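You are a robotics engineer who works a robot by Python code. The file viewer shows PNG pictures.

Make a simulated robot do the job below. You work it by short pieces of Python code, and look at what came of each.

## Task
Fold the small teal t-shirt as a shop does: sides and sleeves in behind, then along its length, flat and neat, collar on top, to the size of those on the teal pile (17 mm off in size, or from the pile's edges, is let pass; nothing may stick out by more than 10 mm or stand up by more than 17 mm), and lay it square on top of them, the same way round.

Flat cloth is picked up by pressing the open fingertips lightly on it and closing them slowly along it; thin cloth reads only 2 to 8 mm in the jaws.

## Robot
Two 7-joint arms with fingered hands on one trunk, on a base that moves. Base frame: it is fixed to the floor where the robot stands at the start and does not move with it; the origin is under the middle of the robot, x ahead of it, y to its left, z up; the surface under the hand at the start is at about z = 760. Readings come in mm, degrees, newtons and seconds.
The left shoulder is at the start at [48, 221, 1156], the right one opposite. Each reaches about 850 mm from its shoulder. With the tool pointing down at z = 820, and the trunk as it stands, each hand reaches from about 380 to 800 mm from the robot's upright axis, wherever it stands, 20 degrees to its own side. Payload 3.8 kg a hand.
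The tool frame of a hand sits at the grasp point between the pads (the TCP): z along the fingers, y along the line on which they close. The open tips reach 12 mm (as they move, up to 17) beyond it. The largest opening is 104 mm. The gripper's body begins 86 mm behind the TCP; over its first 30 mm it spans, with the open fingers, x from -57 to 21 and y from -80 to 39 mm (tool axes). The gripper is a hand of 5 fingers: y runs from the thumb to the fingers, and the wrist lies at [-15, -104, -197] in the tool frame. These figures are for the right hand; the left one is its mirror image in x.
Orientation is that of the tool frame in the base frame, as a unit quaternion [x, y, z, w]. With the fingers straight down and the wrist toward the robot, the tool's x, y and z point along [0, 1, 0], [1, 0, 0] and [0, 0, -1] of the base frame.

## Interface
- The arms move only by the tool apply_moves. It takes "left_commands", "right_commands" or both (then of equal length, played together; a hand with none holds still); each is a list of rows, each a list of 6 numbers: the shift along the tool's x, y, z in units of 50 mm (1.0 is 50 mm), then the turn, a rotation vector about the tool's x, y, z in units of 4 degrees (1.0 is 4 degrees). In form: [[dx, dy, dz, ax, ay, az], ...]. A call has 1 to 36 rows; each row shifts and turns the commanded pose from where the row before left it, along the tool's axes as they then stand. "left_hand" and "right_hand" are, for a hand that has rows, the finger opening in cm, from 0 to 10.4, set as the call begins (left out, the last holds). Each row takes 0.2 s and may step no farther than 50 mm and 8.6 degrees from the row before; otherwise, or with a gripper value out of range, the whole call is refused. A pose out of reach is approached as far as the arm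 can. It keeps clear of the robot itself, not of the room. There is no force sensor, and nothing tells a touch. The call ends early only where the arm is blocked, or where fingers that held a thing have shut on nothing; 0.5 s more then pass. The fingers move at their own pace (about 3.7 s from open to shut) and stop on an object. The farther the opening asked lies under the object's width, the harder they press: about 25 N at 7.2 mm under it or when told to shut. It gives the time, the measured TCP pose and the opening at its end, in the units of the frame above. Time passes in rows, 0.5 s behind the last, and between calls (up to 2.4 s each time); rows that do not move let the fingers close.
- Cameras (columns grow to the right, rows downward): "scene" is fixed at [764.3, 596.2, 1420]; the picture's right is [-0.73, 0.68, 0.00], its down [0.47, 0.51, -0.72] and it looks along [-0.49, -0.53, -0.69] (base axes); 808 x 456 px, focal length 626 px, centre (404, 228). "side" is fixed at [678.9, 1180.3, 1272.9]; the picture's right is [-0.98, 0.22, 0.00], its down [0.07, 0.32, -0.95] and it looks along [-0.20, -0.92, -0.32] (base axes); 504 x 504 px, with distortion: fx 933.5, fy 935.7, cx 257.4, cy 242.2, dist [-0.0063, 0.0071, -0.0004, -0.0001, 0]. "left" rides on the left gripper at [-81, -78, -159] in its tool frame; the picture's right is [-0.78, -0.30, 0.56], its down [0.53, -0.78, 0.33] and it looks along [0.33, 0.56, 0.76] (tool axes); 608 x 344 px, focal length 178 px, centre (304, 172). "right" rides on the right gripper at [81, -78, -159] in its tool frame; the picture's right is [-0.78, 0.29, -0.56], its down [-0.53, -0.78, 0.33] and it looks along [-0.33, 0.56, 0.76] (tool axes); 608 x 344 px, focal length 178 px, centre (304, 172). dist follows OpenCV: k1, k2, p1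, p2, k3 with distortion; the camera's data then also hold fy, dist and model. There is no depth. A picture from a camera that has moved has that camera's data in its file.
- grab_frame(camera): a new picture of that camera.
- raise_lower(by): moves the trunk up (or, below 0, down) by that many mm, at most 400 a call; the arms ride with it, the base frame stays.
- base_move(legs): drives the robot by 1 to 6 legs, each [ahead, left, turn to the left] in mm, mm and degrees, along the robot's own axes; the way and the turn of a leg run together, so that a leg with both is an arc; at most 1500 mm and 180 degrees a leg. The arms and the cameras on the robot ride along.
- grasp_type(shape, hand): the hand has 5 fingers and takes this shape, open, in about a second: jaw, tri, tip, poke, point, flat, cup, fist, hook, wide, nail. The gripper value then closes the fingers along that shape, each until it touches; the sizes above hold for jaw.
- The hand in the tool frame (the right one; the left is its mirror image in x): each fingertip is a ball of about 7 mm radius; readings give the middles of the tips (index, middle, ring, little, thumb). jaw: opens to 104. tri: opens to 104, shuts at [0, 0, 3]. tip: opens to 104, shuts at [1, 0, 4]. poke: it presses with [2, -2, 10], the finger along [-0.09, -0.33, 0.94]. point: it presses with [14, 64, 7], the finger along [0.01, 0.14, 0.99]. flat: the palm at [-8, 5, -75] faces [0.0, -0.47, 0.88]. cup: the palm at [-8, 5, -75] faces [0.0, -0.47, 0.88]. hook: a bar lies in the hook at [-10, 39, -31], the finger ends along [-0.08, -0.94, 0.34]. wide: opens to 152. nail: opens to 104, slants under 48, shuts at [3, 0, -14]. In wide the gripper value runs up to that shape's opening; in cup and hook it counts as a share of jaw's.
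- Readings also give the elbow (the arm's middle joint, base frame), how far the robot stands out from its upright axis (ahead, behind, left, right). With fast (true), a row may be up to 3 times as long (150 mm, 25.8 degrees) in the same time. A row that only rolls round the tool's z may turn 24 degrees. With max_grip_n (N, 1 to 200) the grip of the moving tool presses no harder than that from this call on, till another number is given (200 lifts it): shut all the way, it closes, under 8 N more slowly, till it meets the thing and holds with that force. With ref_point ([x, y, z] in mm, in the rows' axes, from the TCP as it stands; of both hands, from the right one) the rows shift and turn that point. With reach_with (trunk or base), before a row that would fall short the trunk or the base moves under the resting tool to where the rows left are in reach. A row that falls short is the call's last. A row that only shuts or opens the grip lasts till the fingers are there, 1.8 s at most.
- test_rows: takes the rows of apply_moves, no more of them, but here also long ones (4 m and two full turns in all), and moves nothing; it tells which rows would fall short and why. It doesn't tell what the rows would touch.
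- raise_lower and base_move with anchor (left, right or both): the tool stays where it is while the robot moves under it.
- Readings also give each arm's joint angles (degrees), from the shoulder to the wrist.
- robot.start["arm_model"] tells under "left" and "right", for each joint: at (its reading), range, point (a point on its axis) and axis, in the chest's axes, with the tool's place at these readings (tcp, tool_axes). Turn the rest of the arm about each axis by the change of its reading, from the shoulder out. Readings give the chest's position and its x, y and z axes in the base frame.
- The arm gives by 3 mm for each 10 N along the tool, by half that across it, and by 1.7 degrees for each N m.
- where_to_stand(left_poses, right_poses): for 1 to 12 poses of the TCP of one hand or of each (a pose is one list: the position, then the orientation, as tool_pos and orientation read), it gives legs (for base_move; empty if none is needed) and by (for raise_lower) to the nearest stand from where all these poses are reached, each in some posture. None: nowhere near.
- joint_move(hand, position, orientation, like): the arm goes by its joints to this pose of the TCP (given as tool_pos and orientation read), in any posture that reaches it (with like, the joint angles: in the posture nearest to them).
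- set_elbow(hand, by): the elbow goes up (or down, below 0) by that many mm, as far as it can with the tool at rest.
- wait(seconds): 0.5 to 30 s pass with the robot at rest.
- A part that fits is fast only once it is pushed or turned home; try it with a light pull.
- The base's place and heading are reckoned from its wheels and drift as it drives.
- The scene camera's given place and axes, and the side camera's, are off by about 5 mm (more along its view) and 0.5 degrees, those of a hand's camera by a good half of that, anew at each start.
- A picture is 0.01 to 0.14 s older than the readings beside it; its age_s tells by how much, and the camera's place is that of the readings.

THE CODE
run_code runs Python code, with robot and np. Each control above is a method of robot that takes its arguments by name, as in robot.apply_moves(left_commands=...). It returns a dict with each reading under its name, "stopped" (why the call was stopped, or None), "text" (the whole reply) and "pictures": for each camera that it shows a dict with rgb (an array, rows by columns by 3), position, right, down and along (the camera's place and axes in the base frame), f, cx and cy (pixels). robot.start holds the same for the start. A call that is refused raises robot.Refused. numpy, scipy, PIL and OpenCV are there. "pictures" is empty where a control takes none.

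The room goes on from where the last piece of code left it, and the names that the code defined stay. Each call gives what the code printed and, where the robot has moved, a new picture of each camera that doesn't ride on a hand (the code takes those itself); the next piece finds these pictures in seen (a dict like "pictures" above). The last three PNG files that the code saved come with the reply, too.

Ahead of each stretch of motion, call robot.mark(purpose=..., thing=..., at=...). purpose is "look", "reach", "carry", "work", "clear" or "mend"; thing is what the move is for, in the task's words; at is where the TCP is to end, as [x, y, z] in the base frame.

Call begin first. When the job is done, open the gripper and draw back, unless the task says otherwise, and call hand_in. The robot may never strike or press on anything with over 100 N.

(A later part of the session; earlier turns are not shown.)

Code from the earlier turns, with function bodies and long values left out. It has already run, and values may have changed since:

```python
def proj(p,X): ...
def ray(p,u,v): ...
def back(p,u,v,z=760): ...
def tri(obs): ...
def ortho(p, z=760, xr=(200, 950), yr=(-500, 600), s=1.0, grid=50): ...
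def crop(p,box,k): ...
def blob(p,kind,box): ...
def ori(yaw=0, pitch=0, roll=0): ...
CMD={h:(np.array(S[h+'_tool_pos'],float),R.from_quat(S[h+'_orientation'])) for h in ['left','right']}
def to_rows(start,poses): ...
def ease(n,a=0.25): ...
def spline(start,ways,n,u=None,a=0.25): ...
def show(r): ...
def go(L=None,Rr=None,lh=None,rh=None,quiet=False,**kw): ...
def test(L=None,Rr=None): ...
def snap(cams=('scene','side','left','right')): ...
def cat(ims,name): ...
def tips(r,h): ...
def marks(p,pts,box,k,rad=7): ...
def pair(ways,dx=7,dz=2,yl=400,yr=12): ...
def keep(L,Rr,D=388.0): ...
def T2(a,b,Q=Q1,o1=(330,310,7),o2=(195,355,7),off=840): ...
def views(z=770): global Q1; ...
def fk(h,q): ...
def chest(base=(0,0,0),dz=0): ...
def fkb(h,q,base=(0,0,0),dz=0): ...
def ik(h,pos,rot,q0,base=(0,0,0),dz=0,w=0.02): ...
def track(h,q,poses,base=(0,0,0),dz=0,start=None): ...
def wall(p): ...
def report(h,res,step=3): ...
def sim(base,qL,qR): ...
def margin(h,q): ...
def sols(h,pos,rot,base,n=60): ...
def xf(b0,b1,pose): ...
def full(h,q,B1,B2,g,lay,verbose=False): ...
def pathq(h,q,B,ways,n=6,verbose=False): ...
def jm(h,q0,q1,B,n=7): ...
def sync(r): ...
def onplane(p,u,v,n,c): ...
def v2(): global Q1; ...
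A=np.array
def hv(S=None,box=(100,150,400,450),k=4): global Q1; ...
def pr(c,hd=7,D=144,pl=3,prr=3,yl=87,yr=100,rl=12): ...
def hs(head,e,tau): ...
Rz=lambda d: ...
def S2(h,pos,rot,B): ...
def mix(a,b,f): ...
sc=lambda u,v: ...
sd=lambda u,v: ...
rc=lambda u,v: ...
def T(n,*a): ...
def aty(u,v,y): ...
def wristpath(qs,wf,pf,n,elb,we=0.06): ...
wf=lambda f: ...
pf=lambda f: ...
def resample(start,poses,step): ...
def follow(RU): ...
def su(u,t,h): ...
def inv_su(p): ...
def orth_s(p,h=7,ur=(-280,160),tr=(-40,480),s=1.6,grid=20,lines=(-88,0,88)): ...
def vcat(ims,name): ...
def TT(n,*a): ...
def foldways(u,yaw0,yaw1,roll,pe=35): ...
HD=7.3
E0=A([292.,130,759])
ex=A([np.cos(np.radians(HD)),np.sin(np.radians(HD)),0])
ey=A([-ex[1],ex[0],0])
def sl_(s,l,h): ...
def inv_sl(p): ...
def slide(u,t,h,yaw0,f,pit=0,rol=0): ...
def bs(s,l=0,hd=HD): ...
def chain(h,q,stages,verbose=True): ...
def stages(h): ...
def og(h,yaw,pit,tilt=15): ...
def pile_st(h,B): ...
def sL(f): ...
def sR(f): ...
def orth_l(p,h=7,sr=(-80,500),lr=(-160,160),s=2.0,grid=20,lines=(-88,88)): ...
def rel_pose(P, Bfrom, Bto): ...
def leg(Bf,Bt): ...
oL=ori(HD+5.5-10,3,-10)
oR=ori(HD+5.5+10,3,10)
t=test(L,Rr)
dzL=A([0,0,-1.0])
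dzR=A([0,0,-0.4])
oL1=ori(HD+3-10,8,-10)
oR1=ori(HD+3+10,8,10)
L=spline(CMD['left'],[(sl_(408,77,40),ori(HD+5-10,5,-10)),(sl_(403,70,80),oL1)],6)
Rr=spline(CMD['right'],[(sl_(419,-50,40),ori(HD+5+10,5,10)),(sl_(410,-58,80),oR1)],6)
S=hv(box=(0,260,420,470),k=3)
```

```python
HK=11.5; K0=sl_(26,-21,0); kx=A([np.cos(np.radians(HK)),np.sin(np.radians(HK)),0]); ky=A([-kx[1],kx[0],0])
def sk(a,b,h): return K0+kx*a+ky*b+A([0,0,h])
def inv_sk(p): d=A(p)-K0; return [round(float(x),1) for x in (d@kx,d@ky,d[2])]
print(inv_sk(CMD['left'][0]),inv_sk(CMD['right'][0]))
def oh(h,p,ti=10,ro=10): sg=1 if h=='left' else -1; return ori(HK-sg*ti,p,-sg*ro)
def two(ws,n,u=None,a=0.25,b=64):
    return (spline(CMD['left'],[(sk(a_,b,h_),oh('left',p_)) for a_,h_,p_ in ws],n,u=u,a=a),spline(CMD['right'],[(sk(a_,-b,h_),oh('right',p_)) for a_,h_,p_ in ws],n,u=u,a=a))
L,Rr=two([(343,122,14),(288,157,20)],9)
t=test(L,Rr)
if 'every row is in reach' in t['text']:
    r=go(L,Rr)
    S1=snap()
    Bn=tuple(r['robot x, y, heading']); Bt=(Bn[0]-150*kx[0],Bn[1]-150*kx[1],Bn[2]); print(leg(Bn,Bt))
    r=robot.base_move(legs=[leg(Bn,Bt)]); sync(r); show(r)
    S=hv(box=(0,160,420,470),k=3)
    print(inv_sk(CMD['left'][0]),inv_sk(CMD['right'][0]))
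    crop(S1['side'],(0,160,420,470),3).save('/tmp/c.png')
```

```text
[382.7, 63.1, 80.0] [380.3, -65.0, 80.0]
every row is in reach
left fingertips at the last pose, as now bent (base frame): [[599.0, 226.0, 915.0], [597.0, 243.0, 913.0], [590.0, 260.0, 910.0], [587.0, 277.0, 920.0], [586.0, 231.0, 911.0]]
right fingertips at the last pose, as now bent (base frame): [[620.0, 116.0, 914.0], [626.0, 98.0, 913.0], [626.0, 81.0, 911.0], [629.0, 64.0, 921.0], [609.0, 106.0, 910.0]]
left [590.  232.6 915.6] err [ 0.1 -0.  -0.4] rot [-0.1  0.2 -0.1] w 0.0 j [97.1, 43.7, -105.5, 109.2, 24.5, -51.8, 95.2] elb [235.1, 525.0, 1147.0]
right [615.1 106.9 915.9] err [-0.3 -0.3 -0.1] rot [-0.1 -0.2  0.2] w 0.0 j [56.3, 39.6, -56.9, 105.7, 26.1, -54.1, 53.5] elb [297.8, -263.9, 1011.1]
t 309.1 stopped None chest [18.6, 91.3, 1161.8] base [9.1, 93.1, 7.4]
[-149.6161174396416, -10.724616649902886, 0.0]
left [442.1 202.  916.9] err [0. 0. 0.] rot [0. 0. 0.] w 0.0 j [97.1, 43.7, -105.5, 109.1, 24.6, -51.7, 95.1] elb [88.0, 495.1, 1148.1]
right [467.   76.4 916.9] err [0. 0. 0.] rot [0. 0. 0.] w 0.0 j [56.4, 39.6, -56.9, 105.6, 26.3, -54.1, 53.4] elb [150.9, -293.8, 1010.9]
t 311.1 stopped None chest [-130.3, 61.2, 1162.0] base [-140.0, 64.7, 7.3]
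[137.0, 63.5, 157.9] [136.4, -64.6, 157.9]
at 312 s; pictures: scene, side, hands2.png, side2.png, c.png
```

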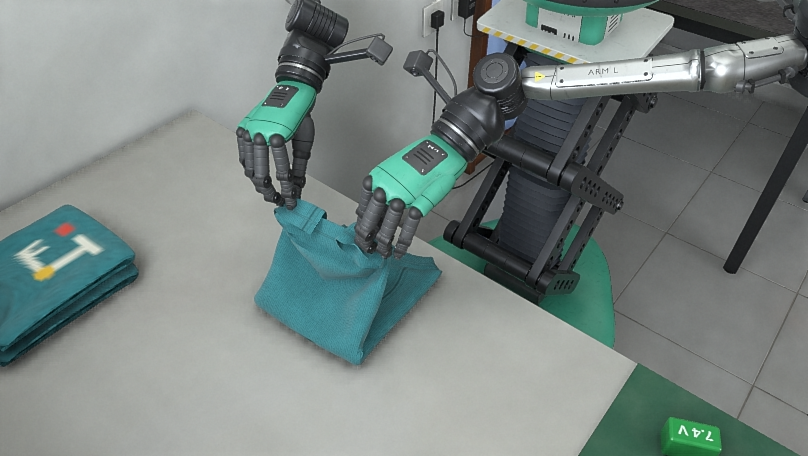

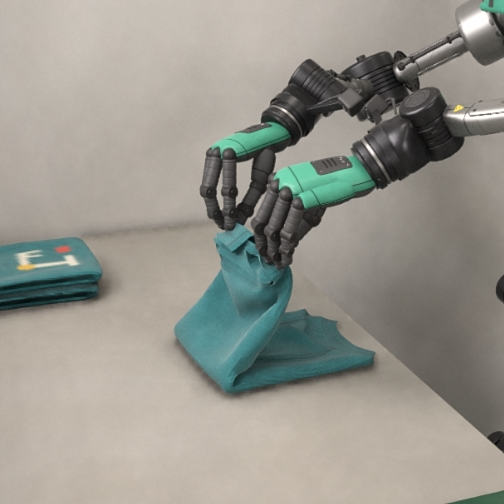

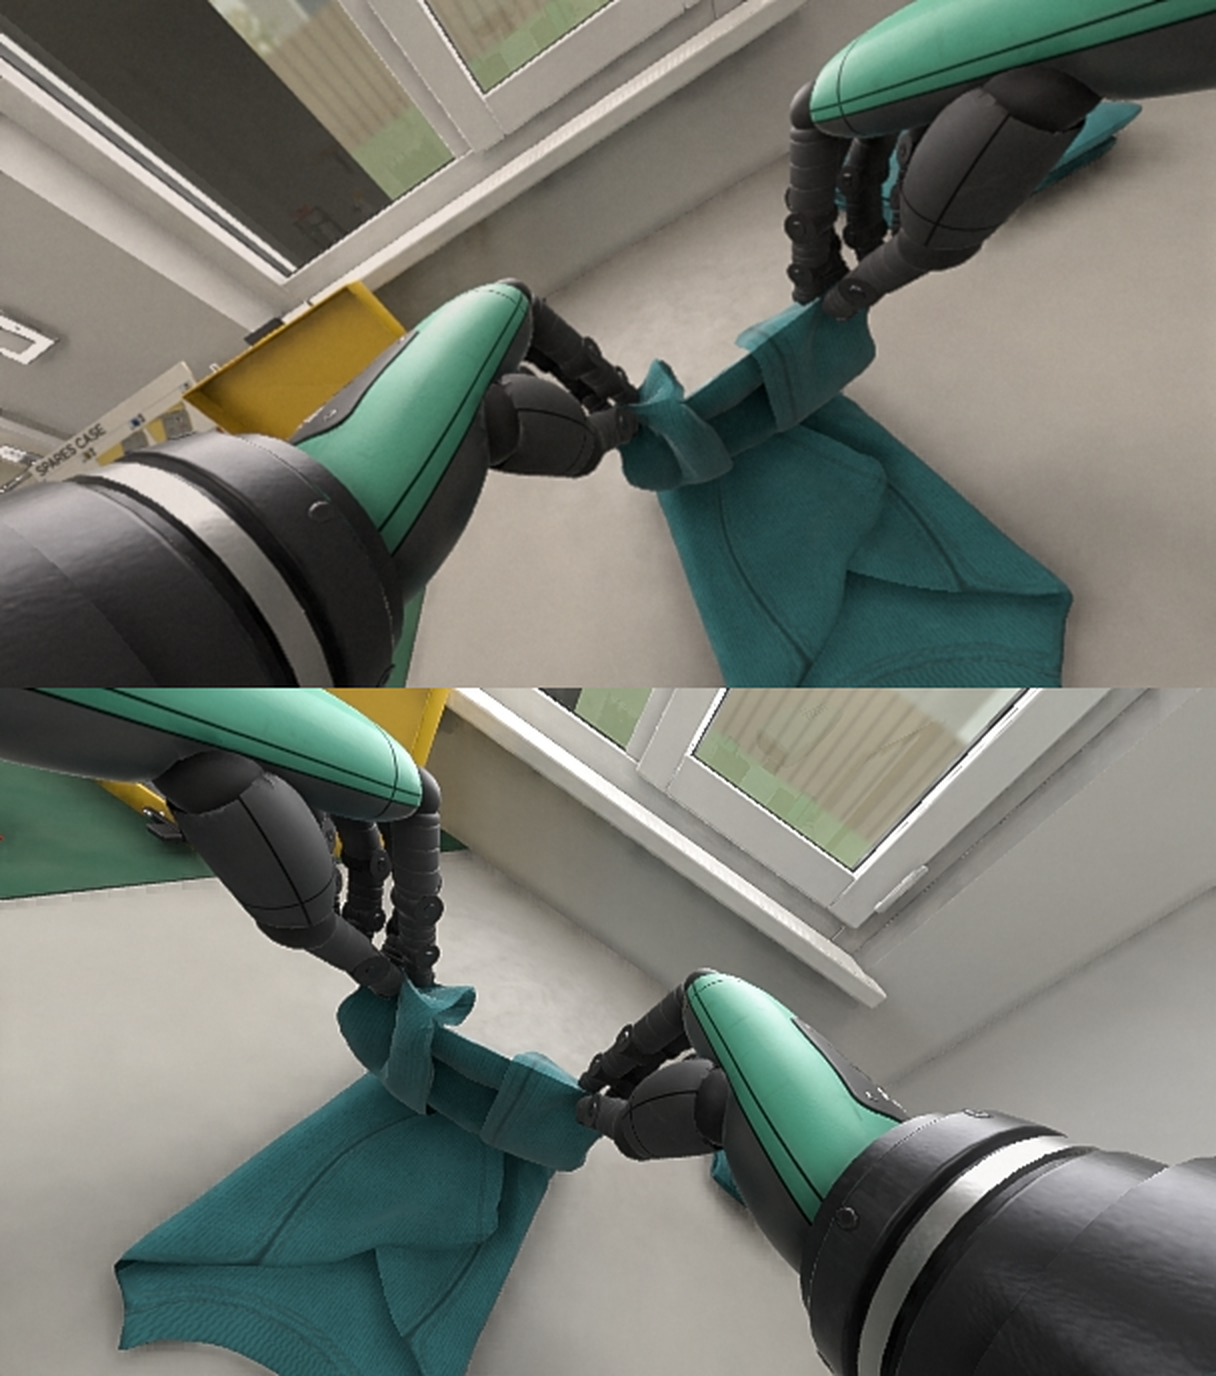

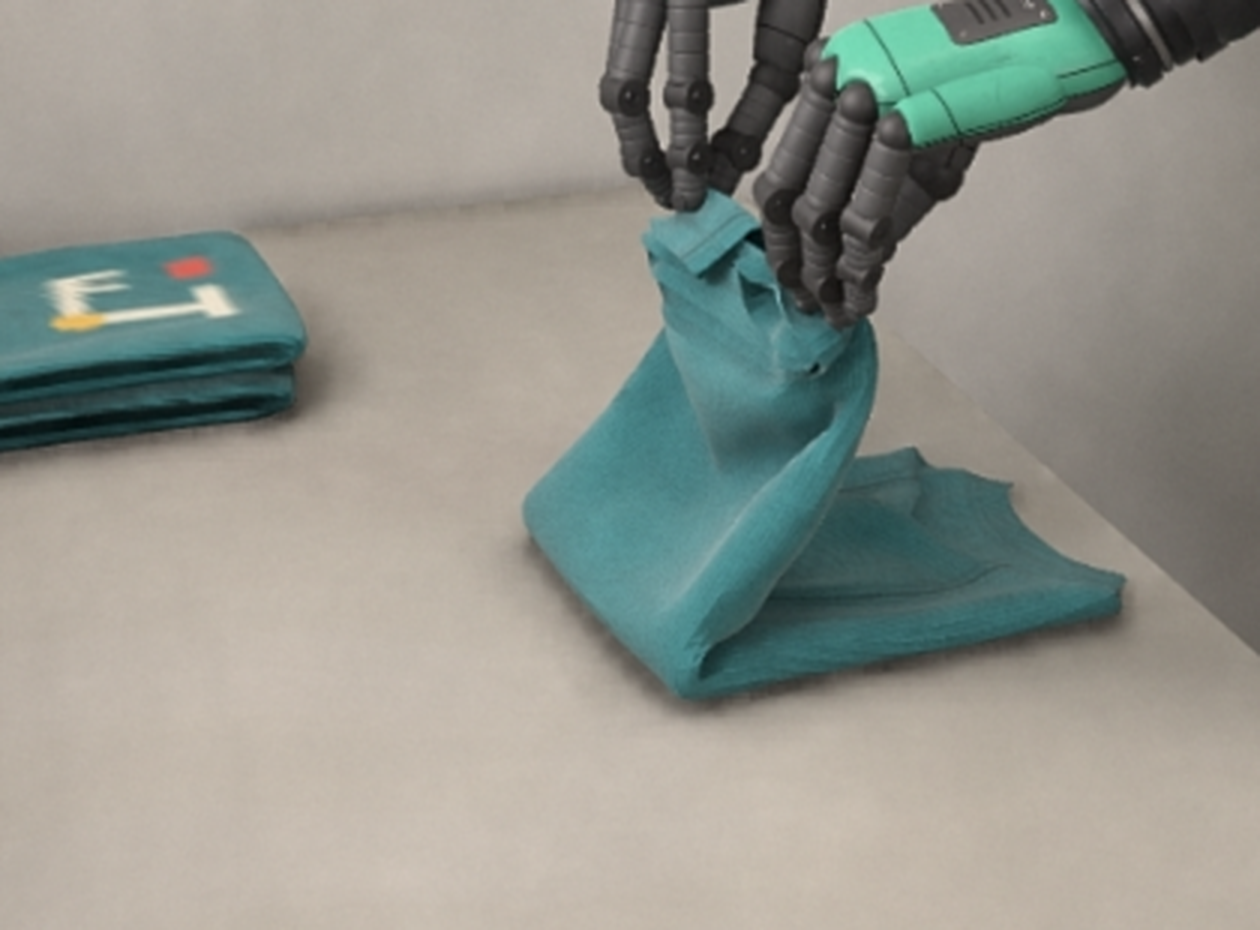

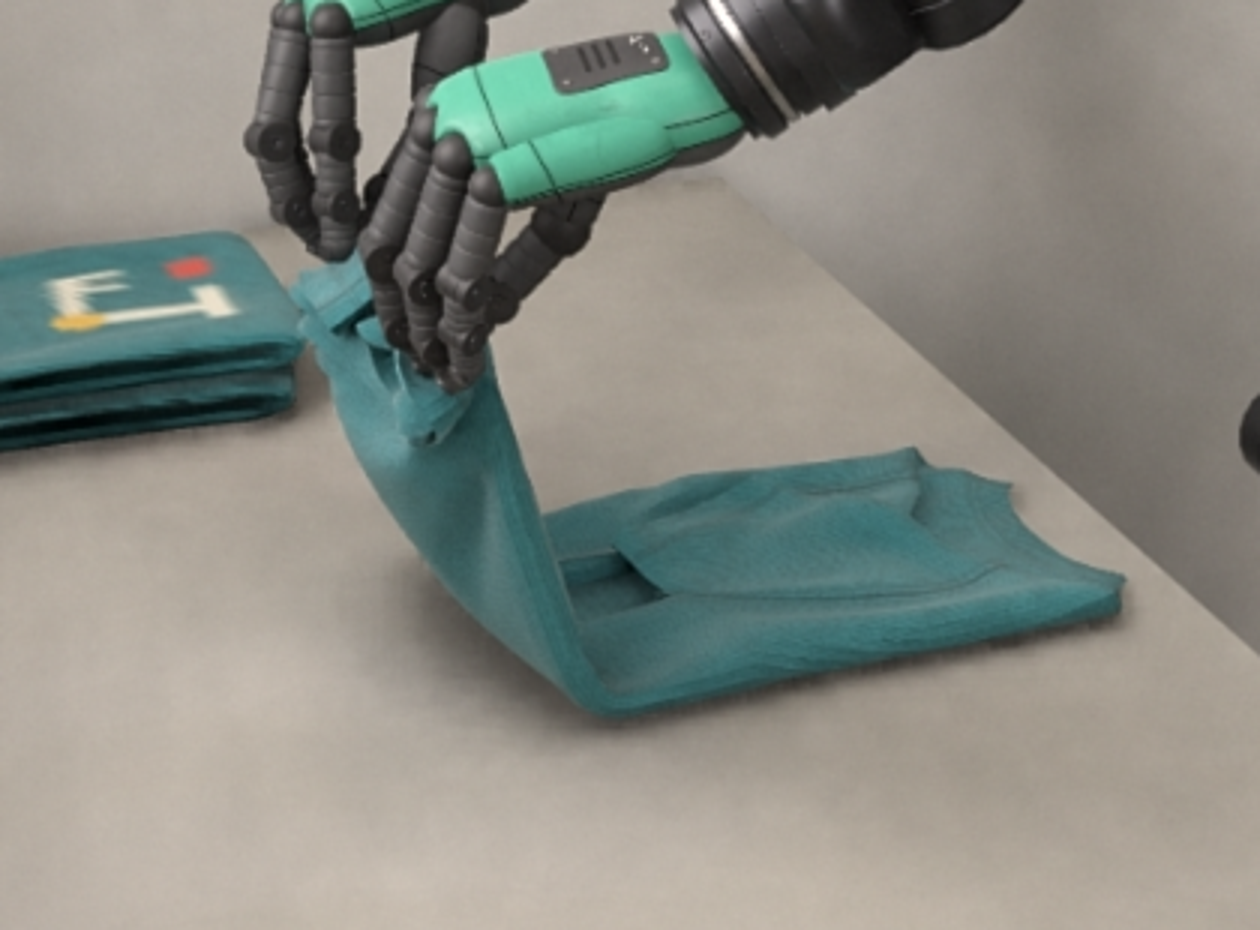

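```python
def orth_k(p,h=7,sr=(-80,300),lr=(-130,130),s=2.5,grid=20,lines=(-88,88)):
    global E0,ex,ey
    sv=(E0,ex,ey); E0,ex,ey=K0,kx,ky
    try: return orth_l(p,h,sr,lr,s,grid,lines)
    finally: E0,ex,ey=sv
vcat([orth_k(S['scene'],8),orth_k(S1['scene'],8)],'/tmp/o2.png')
cat([orth_k(S['left'],3,sr=(-40,220)),orth_k(S['right'],3,sr=(-40,220))],'/tmp/o1.png')
for n,a,b in [('foldL',(360,363),(228,390)),('foldR',(255,299),(175.5,331)),('shL',(441,271),(375,354))]:
    p=T(n,(S['scene'],*a),(S['side'],*b)); print('  ',inv_sk(p))
```

```text
foldL [504. 238. 768.] [[-0.8, 1.0], [1.2, -0.7]]
   [205.0, 86.7, 8.5]
foldR [541.  64. 768.] [[-0.7, 0.7], [0.9, -0.5]]
   [206.8, -91.1, 8.9]
shL [319. 201. 773.] [[1.9, -2.3], [-2.9, 1.9]]
   [16.7, 87.3, 13.9]
at 312 s; pictures: o2.png, o1.png
```

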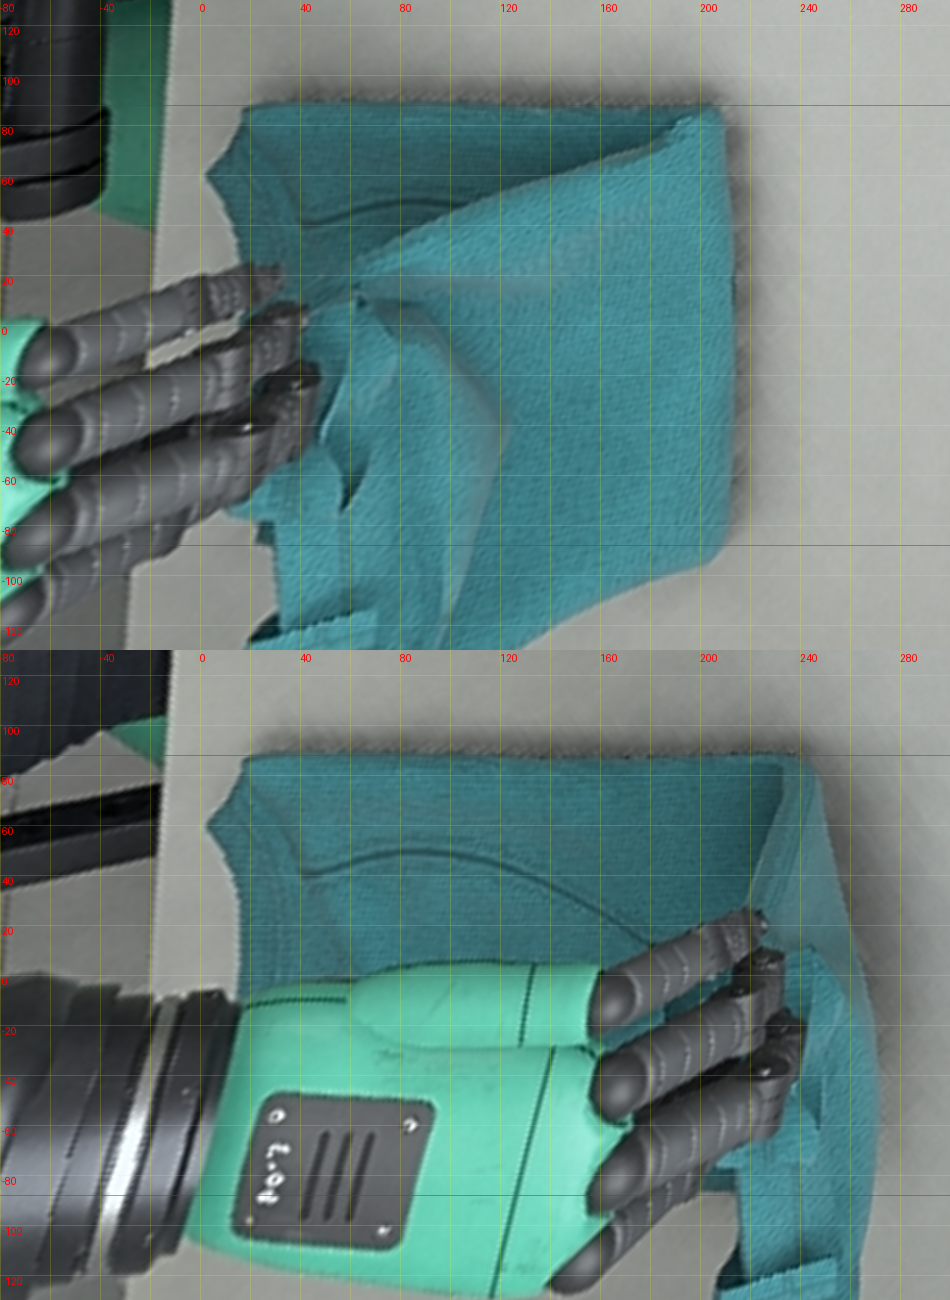

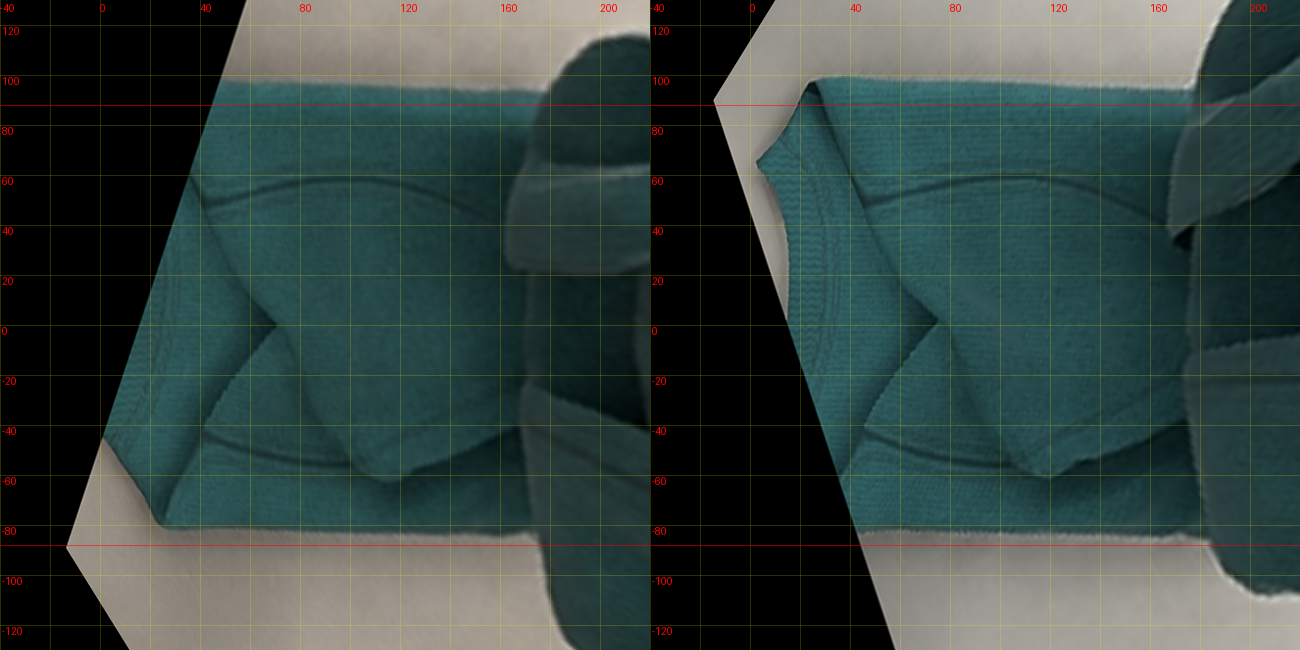

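```python
def two(ws,n,u=None,a=0.25,b=64):
    return (spline(CMD['left'],[(sk(a_,c_+b,h_),oh('left',p_)) for a_,c_,h_,p_ in ws],n,u=u,a=a),spline(CMD['right'],[(sk(a_,c_-b,h_),oh('right',p_)) for a_,c_,h_,p_ in ws],n,u=u,a=a))
L,Rr=two([(120,3,122,26),(96,6,82,32),(80,7,52,36)],10)
t=test(L,Rr)
if 'every row is in reach' in t['text']:
    r=go(L,Rr)
    S=hv(box=(140,240,420,420),k=4)
    cat([orth_k(S['scene'],12,sr=(-40,260))],'/tmp/o1.png')
```

```text
every row is in reach
left fingertips at the last pose, as now bent (base frame): [[395.0, 192.0, 811.0], [393.0, 209.0, 809.0], [386.0, 226.0, 805.0], [379.0, 242.0, 814.0], [383.0, 197.0, 805.0]]
right fingertips at the last pose, as now bent (base frame): [[417.0, 83.0, 811.0], [423.0, 66.0, 809.0], [422.0, 47.0, 805.0], [422.0, 29.0, 814.0], [407.0, 74.0, 804.0]]
left [386.  198.2 810.1] err [ 1.3  0.2 -0.9] rot [0.  0.3 0. ] w 0.0 j [74.8, 43.5, -110.2, 111.9, -23.4, -64.9, 120.6] elb [68.0, 492.0, 1058.1]
right [412.3  73.1 809.7] err [ 2.1  0.5 -1.3] rot [-0.1  0.3 -0. ] w 0.0 j [26.2, 38.4, -52.1, 109.1, -24.5, -37.9, 78.5] elb [53.9, -302.1, 931.9]
t 314.0 stopped None chest [-127.7, 61.5, 1161.6] base [-139.5, 64.8, 7.3]
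at 315 s; pictures: scene, side, hands2.png, side2.png, o1.png
```

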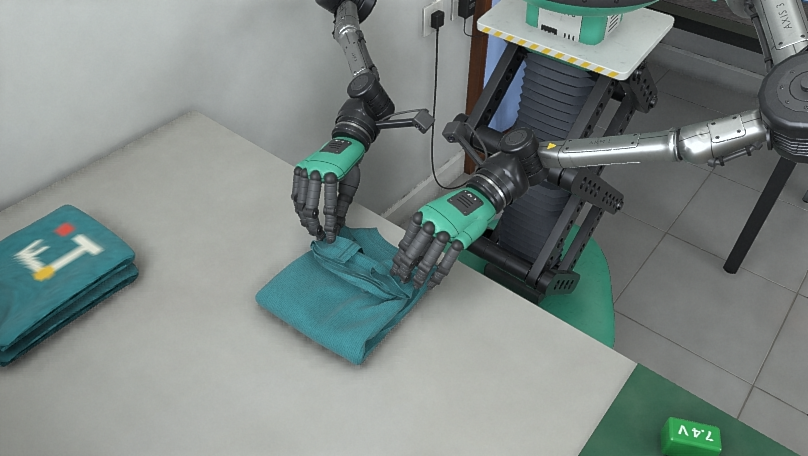

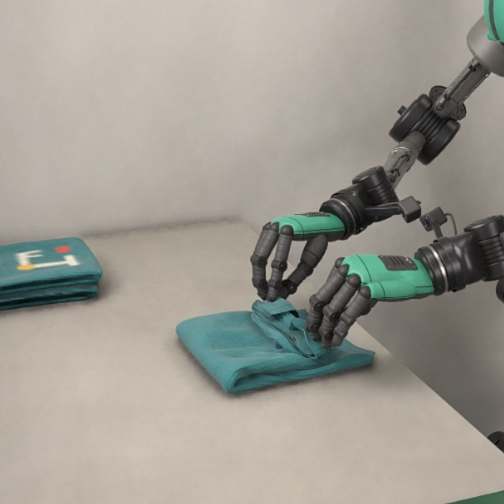

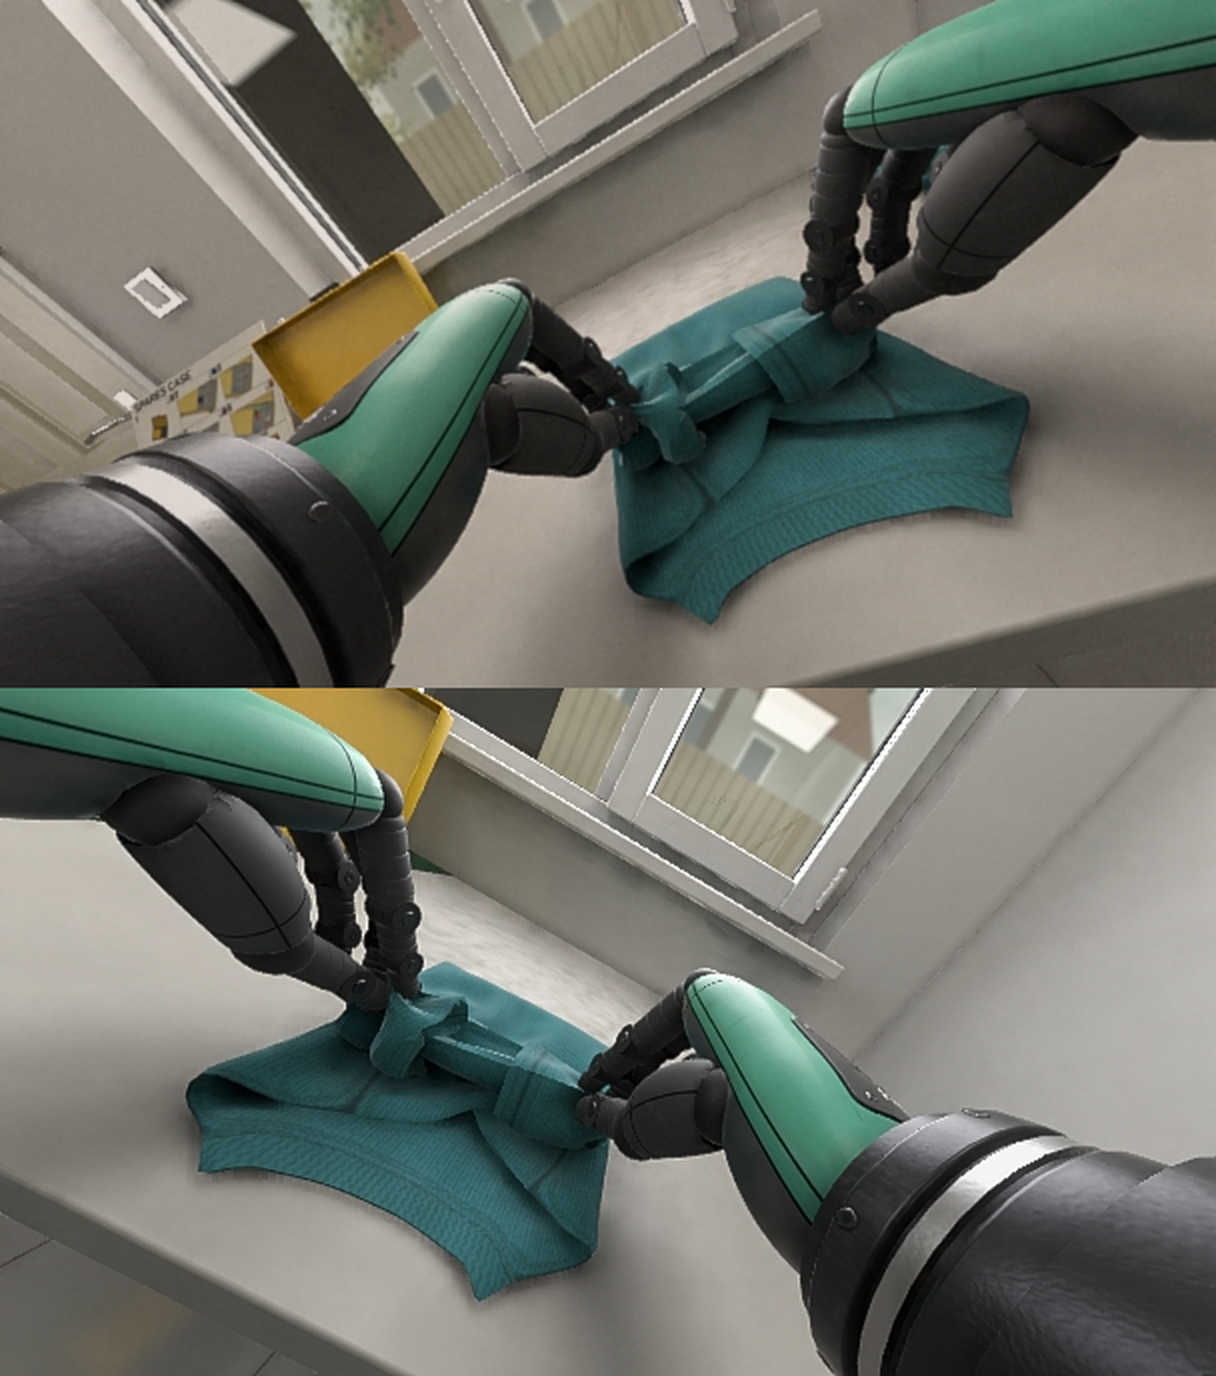

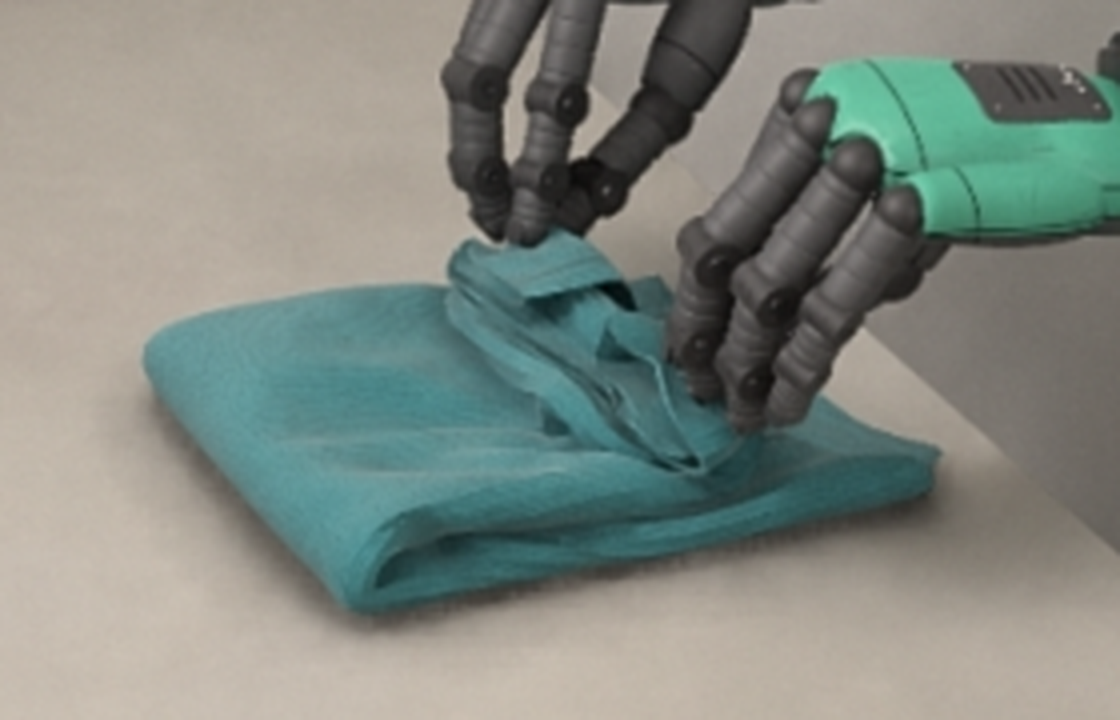

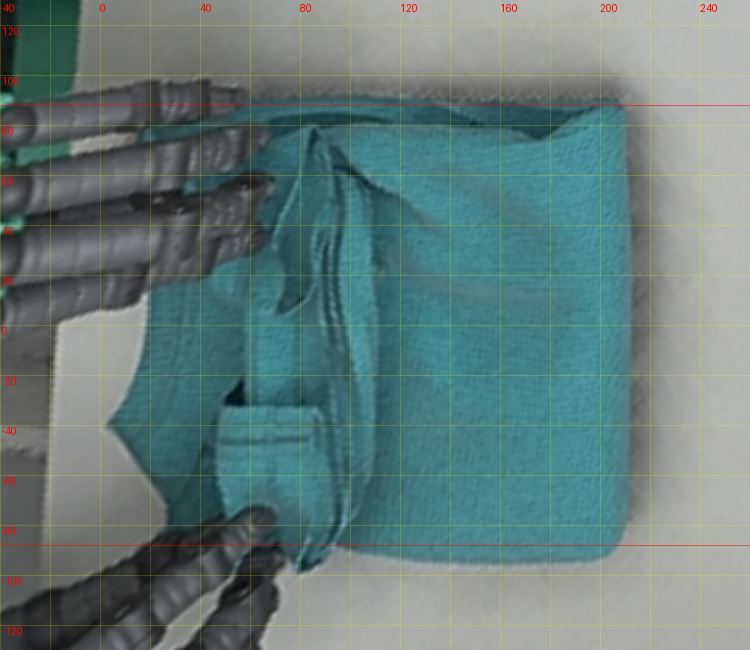

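```python
HP=8.0; PP0=A([631.,-176,759]); px_=A([np.cos(np.radians(HP)),np.sin(np.radians(HP)),0]); py_=A([-px_[1],px_[0],0])
def sp(a,b,h): return PP0+px_*a+py_*b+A([0,0,h])
def inv_sp(p): d=A(p)-PP0; return [round(float(x),1) for x in (d@px_,d@py_,d[2])]
def orth_p(p,h=24,sr=(-40,260),lr=(-130,130),s=3,grid=20,lines=(-88,88)):
    global E0,ex,ey
    sv=(E0,ex,ey); E0,ex,ey=PP0,px_,py_
    try: return orth_l(p,h,sr,lr,s,grid,lines)
    finally: E0,ex,ey=sv
print(inv_sp([833,-97,790]),inv_sp([850,-197,790]),inv_sp([731,-150,790]))
cat([orth_p(S['scene'],26),orth_p(S['side'],26)],'/tmp/o1.png')
vcat([crop(S['side'],(0,225,130,320),9),crop(S['side'],(165,295,385,405),6)],'/tmp/c.png')
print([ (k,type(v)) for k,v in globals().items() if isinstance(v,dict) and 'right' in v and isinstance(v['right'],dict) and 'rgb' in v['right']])
```

```text
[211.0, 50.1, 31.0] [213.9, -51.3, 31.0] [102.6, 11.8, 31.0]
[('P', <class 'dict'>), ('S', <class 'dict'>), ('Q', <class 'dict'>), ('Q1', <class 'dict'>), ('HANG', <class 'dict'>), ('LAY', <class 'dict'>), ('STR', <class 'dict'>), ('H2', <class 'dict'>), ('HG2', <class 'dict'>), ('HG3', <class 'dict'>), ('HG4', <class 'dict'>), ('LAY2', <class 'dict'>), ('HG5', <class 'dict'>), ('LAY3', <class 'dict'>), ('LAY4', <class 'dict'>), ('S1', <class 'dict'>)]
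at 315 s; pictures: o1.png, c.png
```

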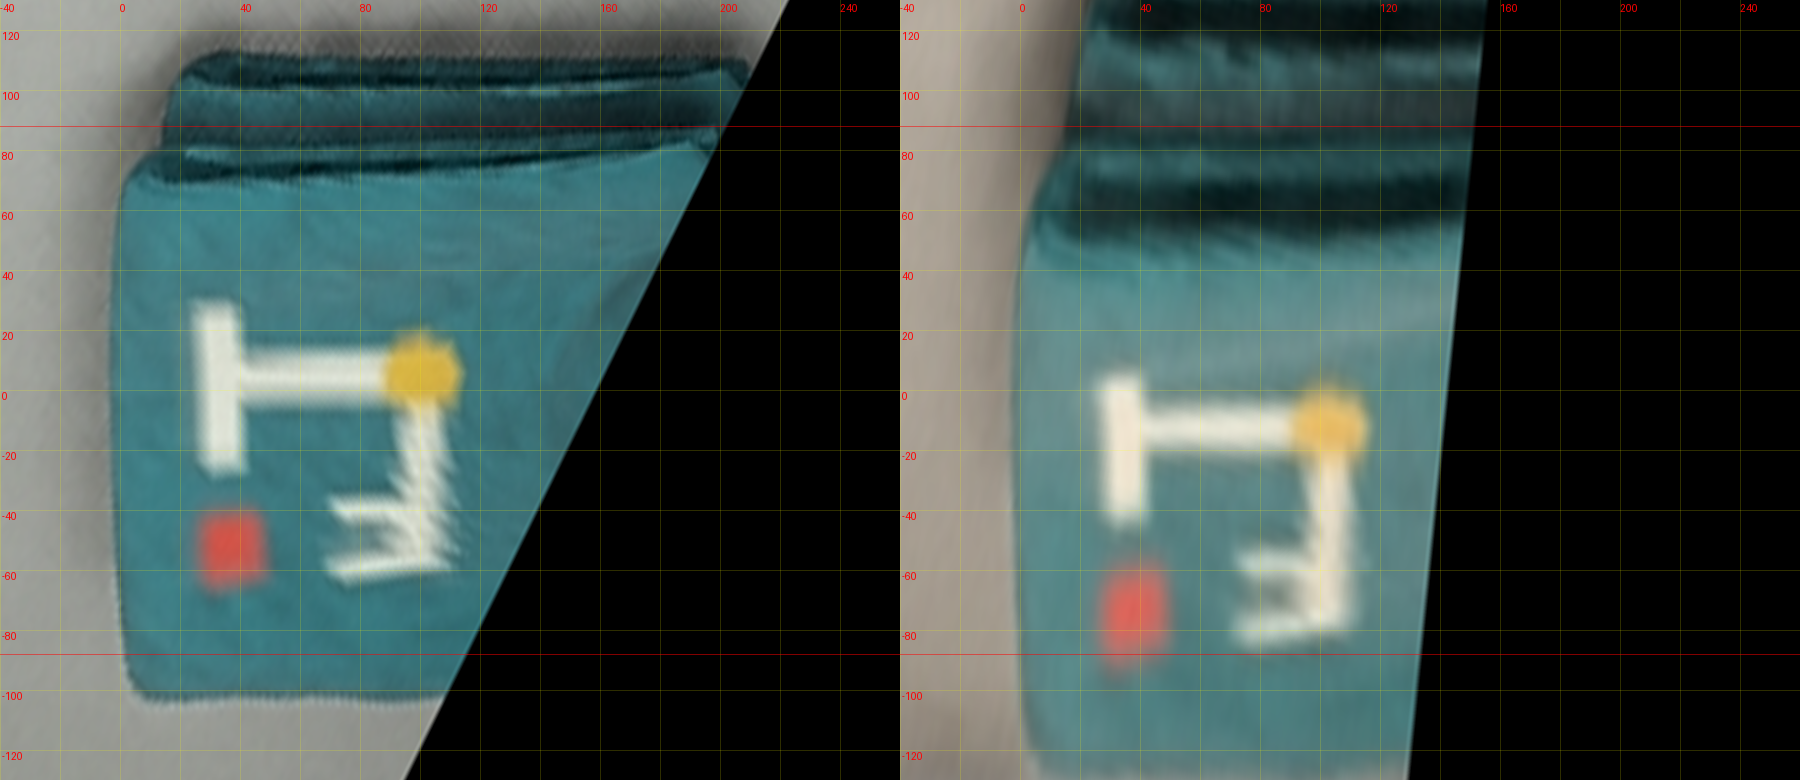

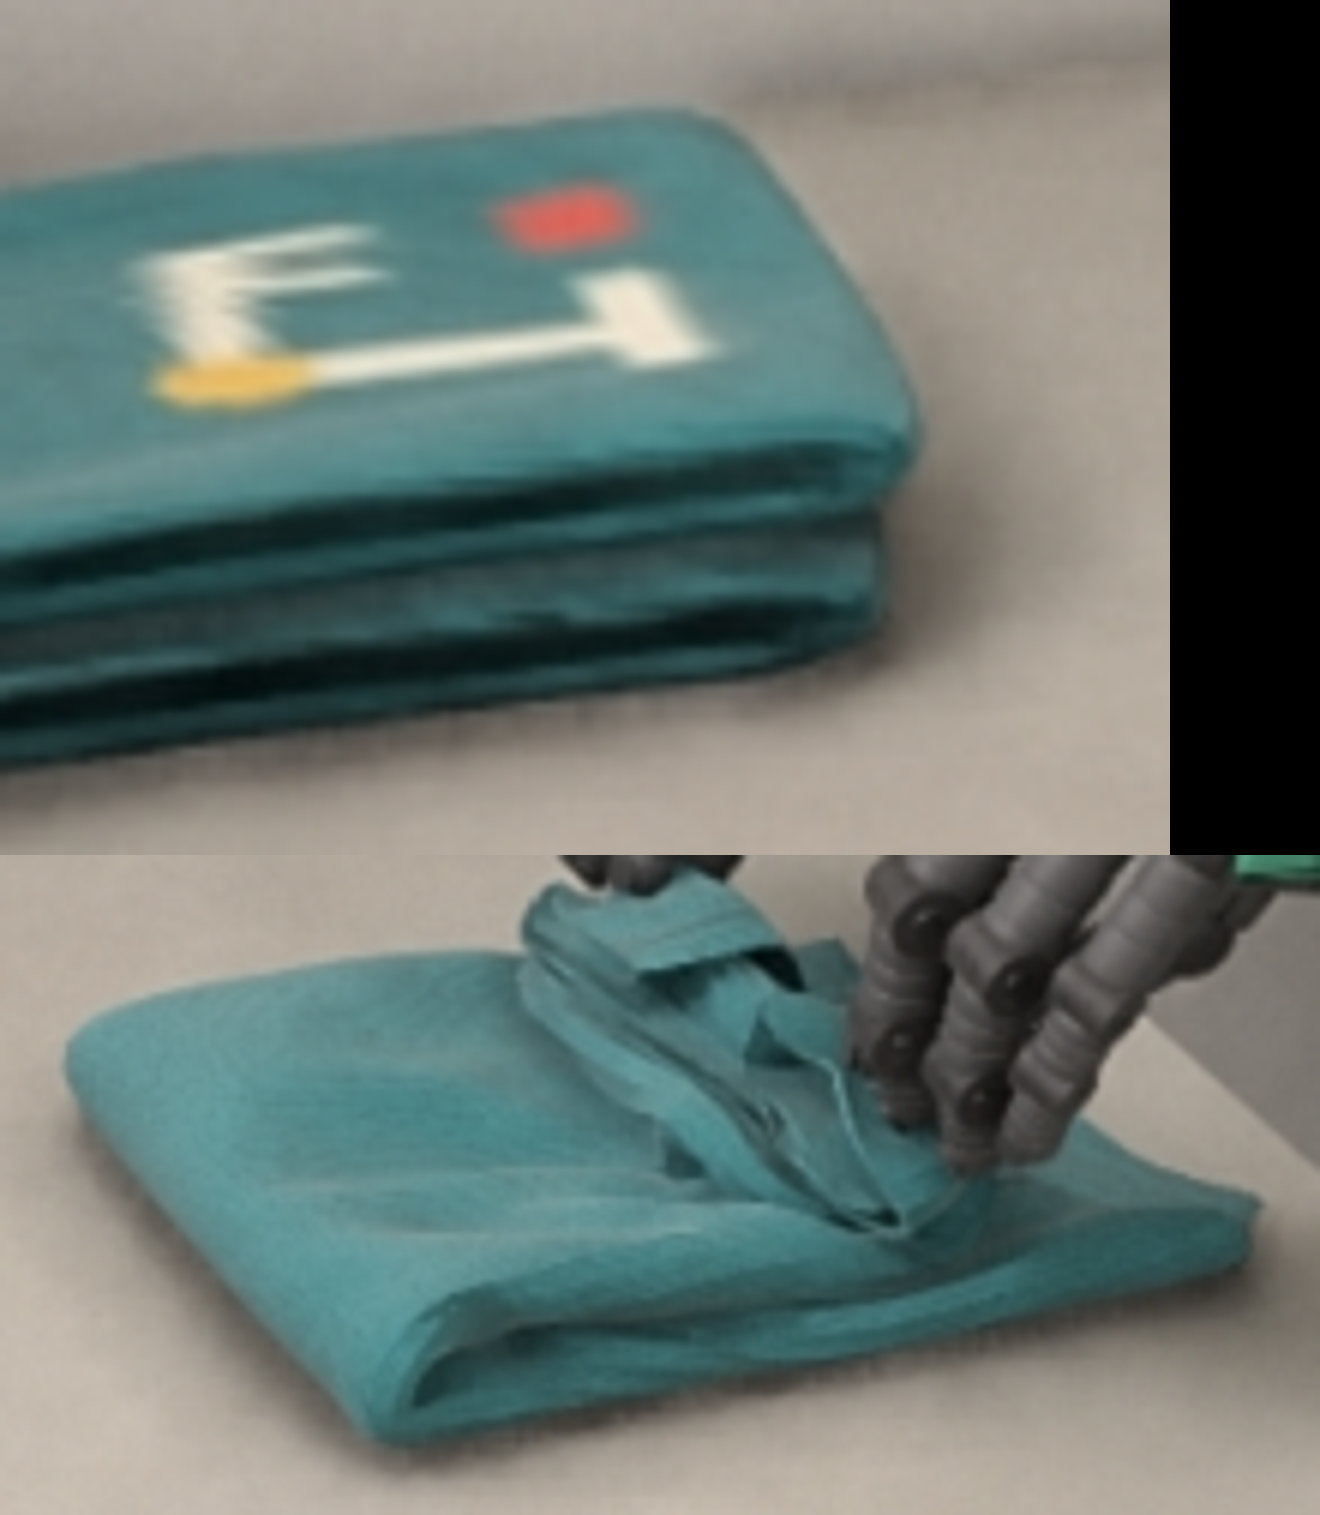

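```python
L,Rr=two([(108,7,95,33),(155,6,133,28),(226,5,142,22)],11)
t=test(L,Rr)
if 'every row is in reach' in t['text']:
    robot.mark(purpose='mend',thing='length fold of the teal t-shirt',at=Rr[-1][0].tolist())
    r=go(L,Rr)
    S=hv(box=(100,200,420,440),k=4)
    cat([orth_k(S['scene'],8,sr=(-40,300))],'/tmp/o1.png')
```

```text
every row is in reach
left fingertips at the last pose, as now bent (base frame): [[538.0, 219.0, 899.0], [536.0, 236.0, 897.0], [529.0, 253.0, 894.0], [526.0, 270.0, 904.0], [526.0, 225.0, 896.0]]
right fingertips at the last pose, as now bent (base frame): [[561.0, 110.0, 899.0], [566.0, 93.0, 897.0], [566.0, 74.0, 895.0], [568.0, 57.0, 905.0], [550.0, 101.0, 895.0]]
left [529.4 225.4 899.9] err [ 1.2  0.3 -1.1] rot [-0.   0.3 -0.2] w 0.0 j [95.7, 35.1, -106.6, 87.3, 26.7, -38.9, 91.7] elb [116.9, 462.0, 1140.0]
right [555.7 100.5 899.7] err [ 2.   0.8 -1.3] rot [ 0.1 -0.   0.2] w 0.0 j [64.0, 28.3, -60.8, 81.1, 29.1, -42.5, 47.2] elb [184.9, -237.9, 1021.0]
t 317.2 stopped None chest [-127.6, 61.6, 1161.7] base [-139.5, 64.8, 7.3]
at 319 s; pictures: scene, side, hands2.png, side2.png, o1.png
```

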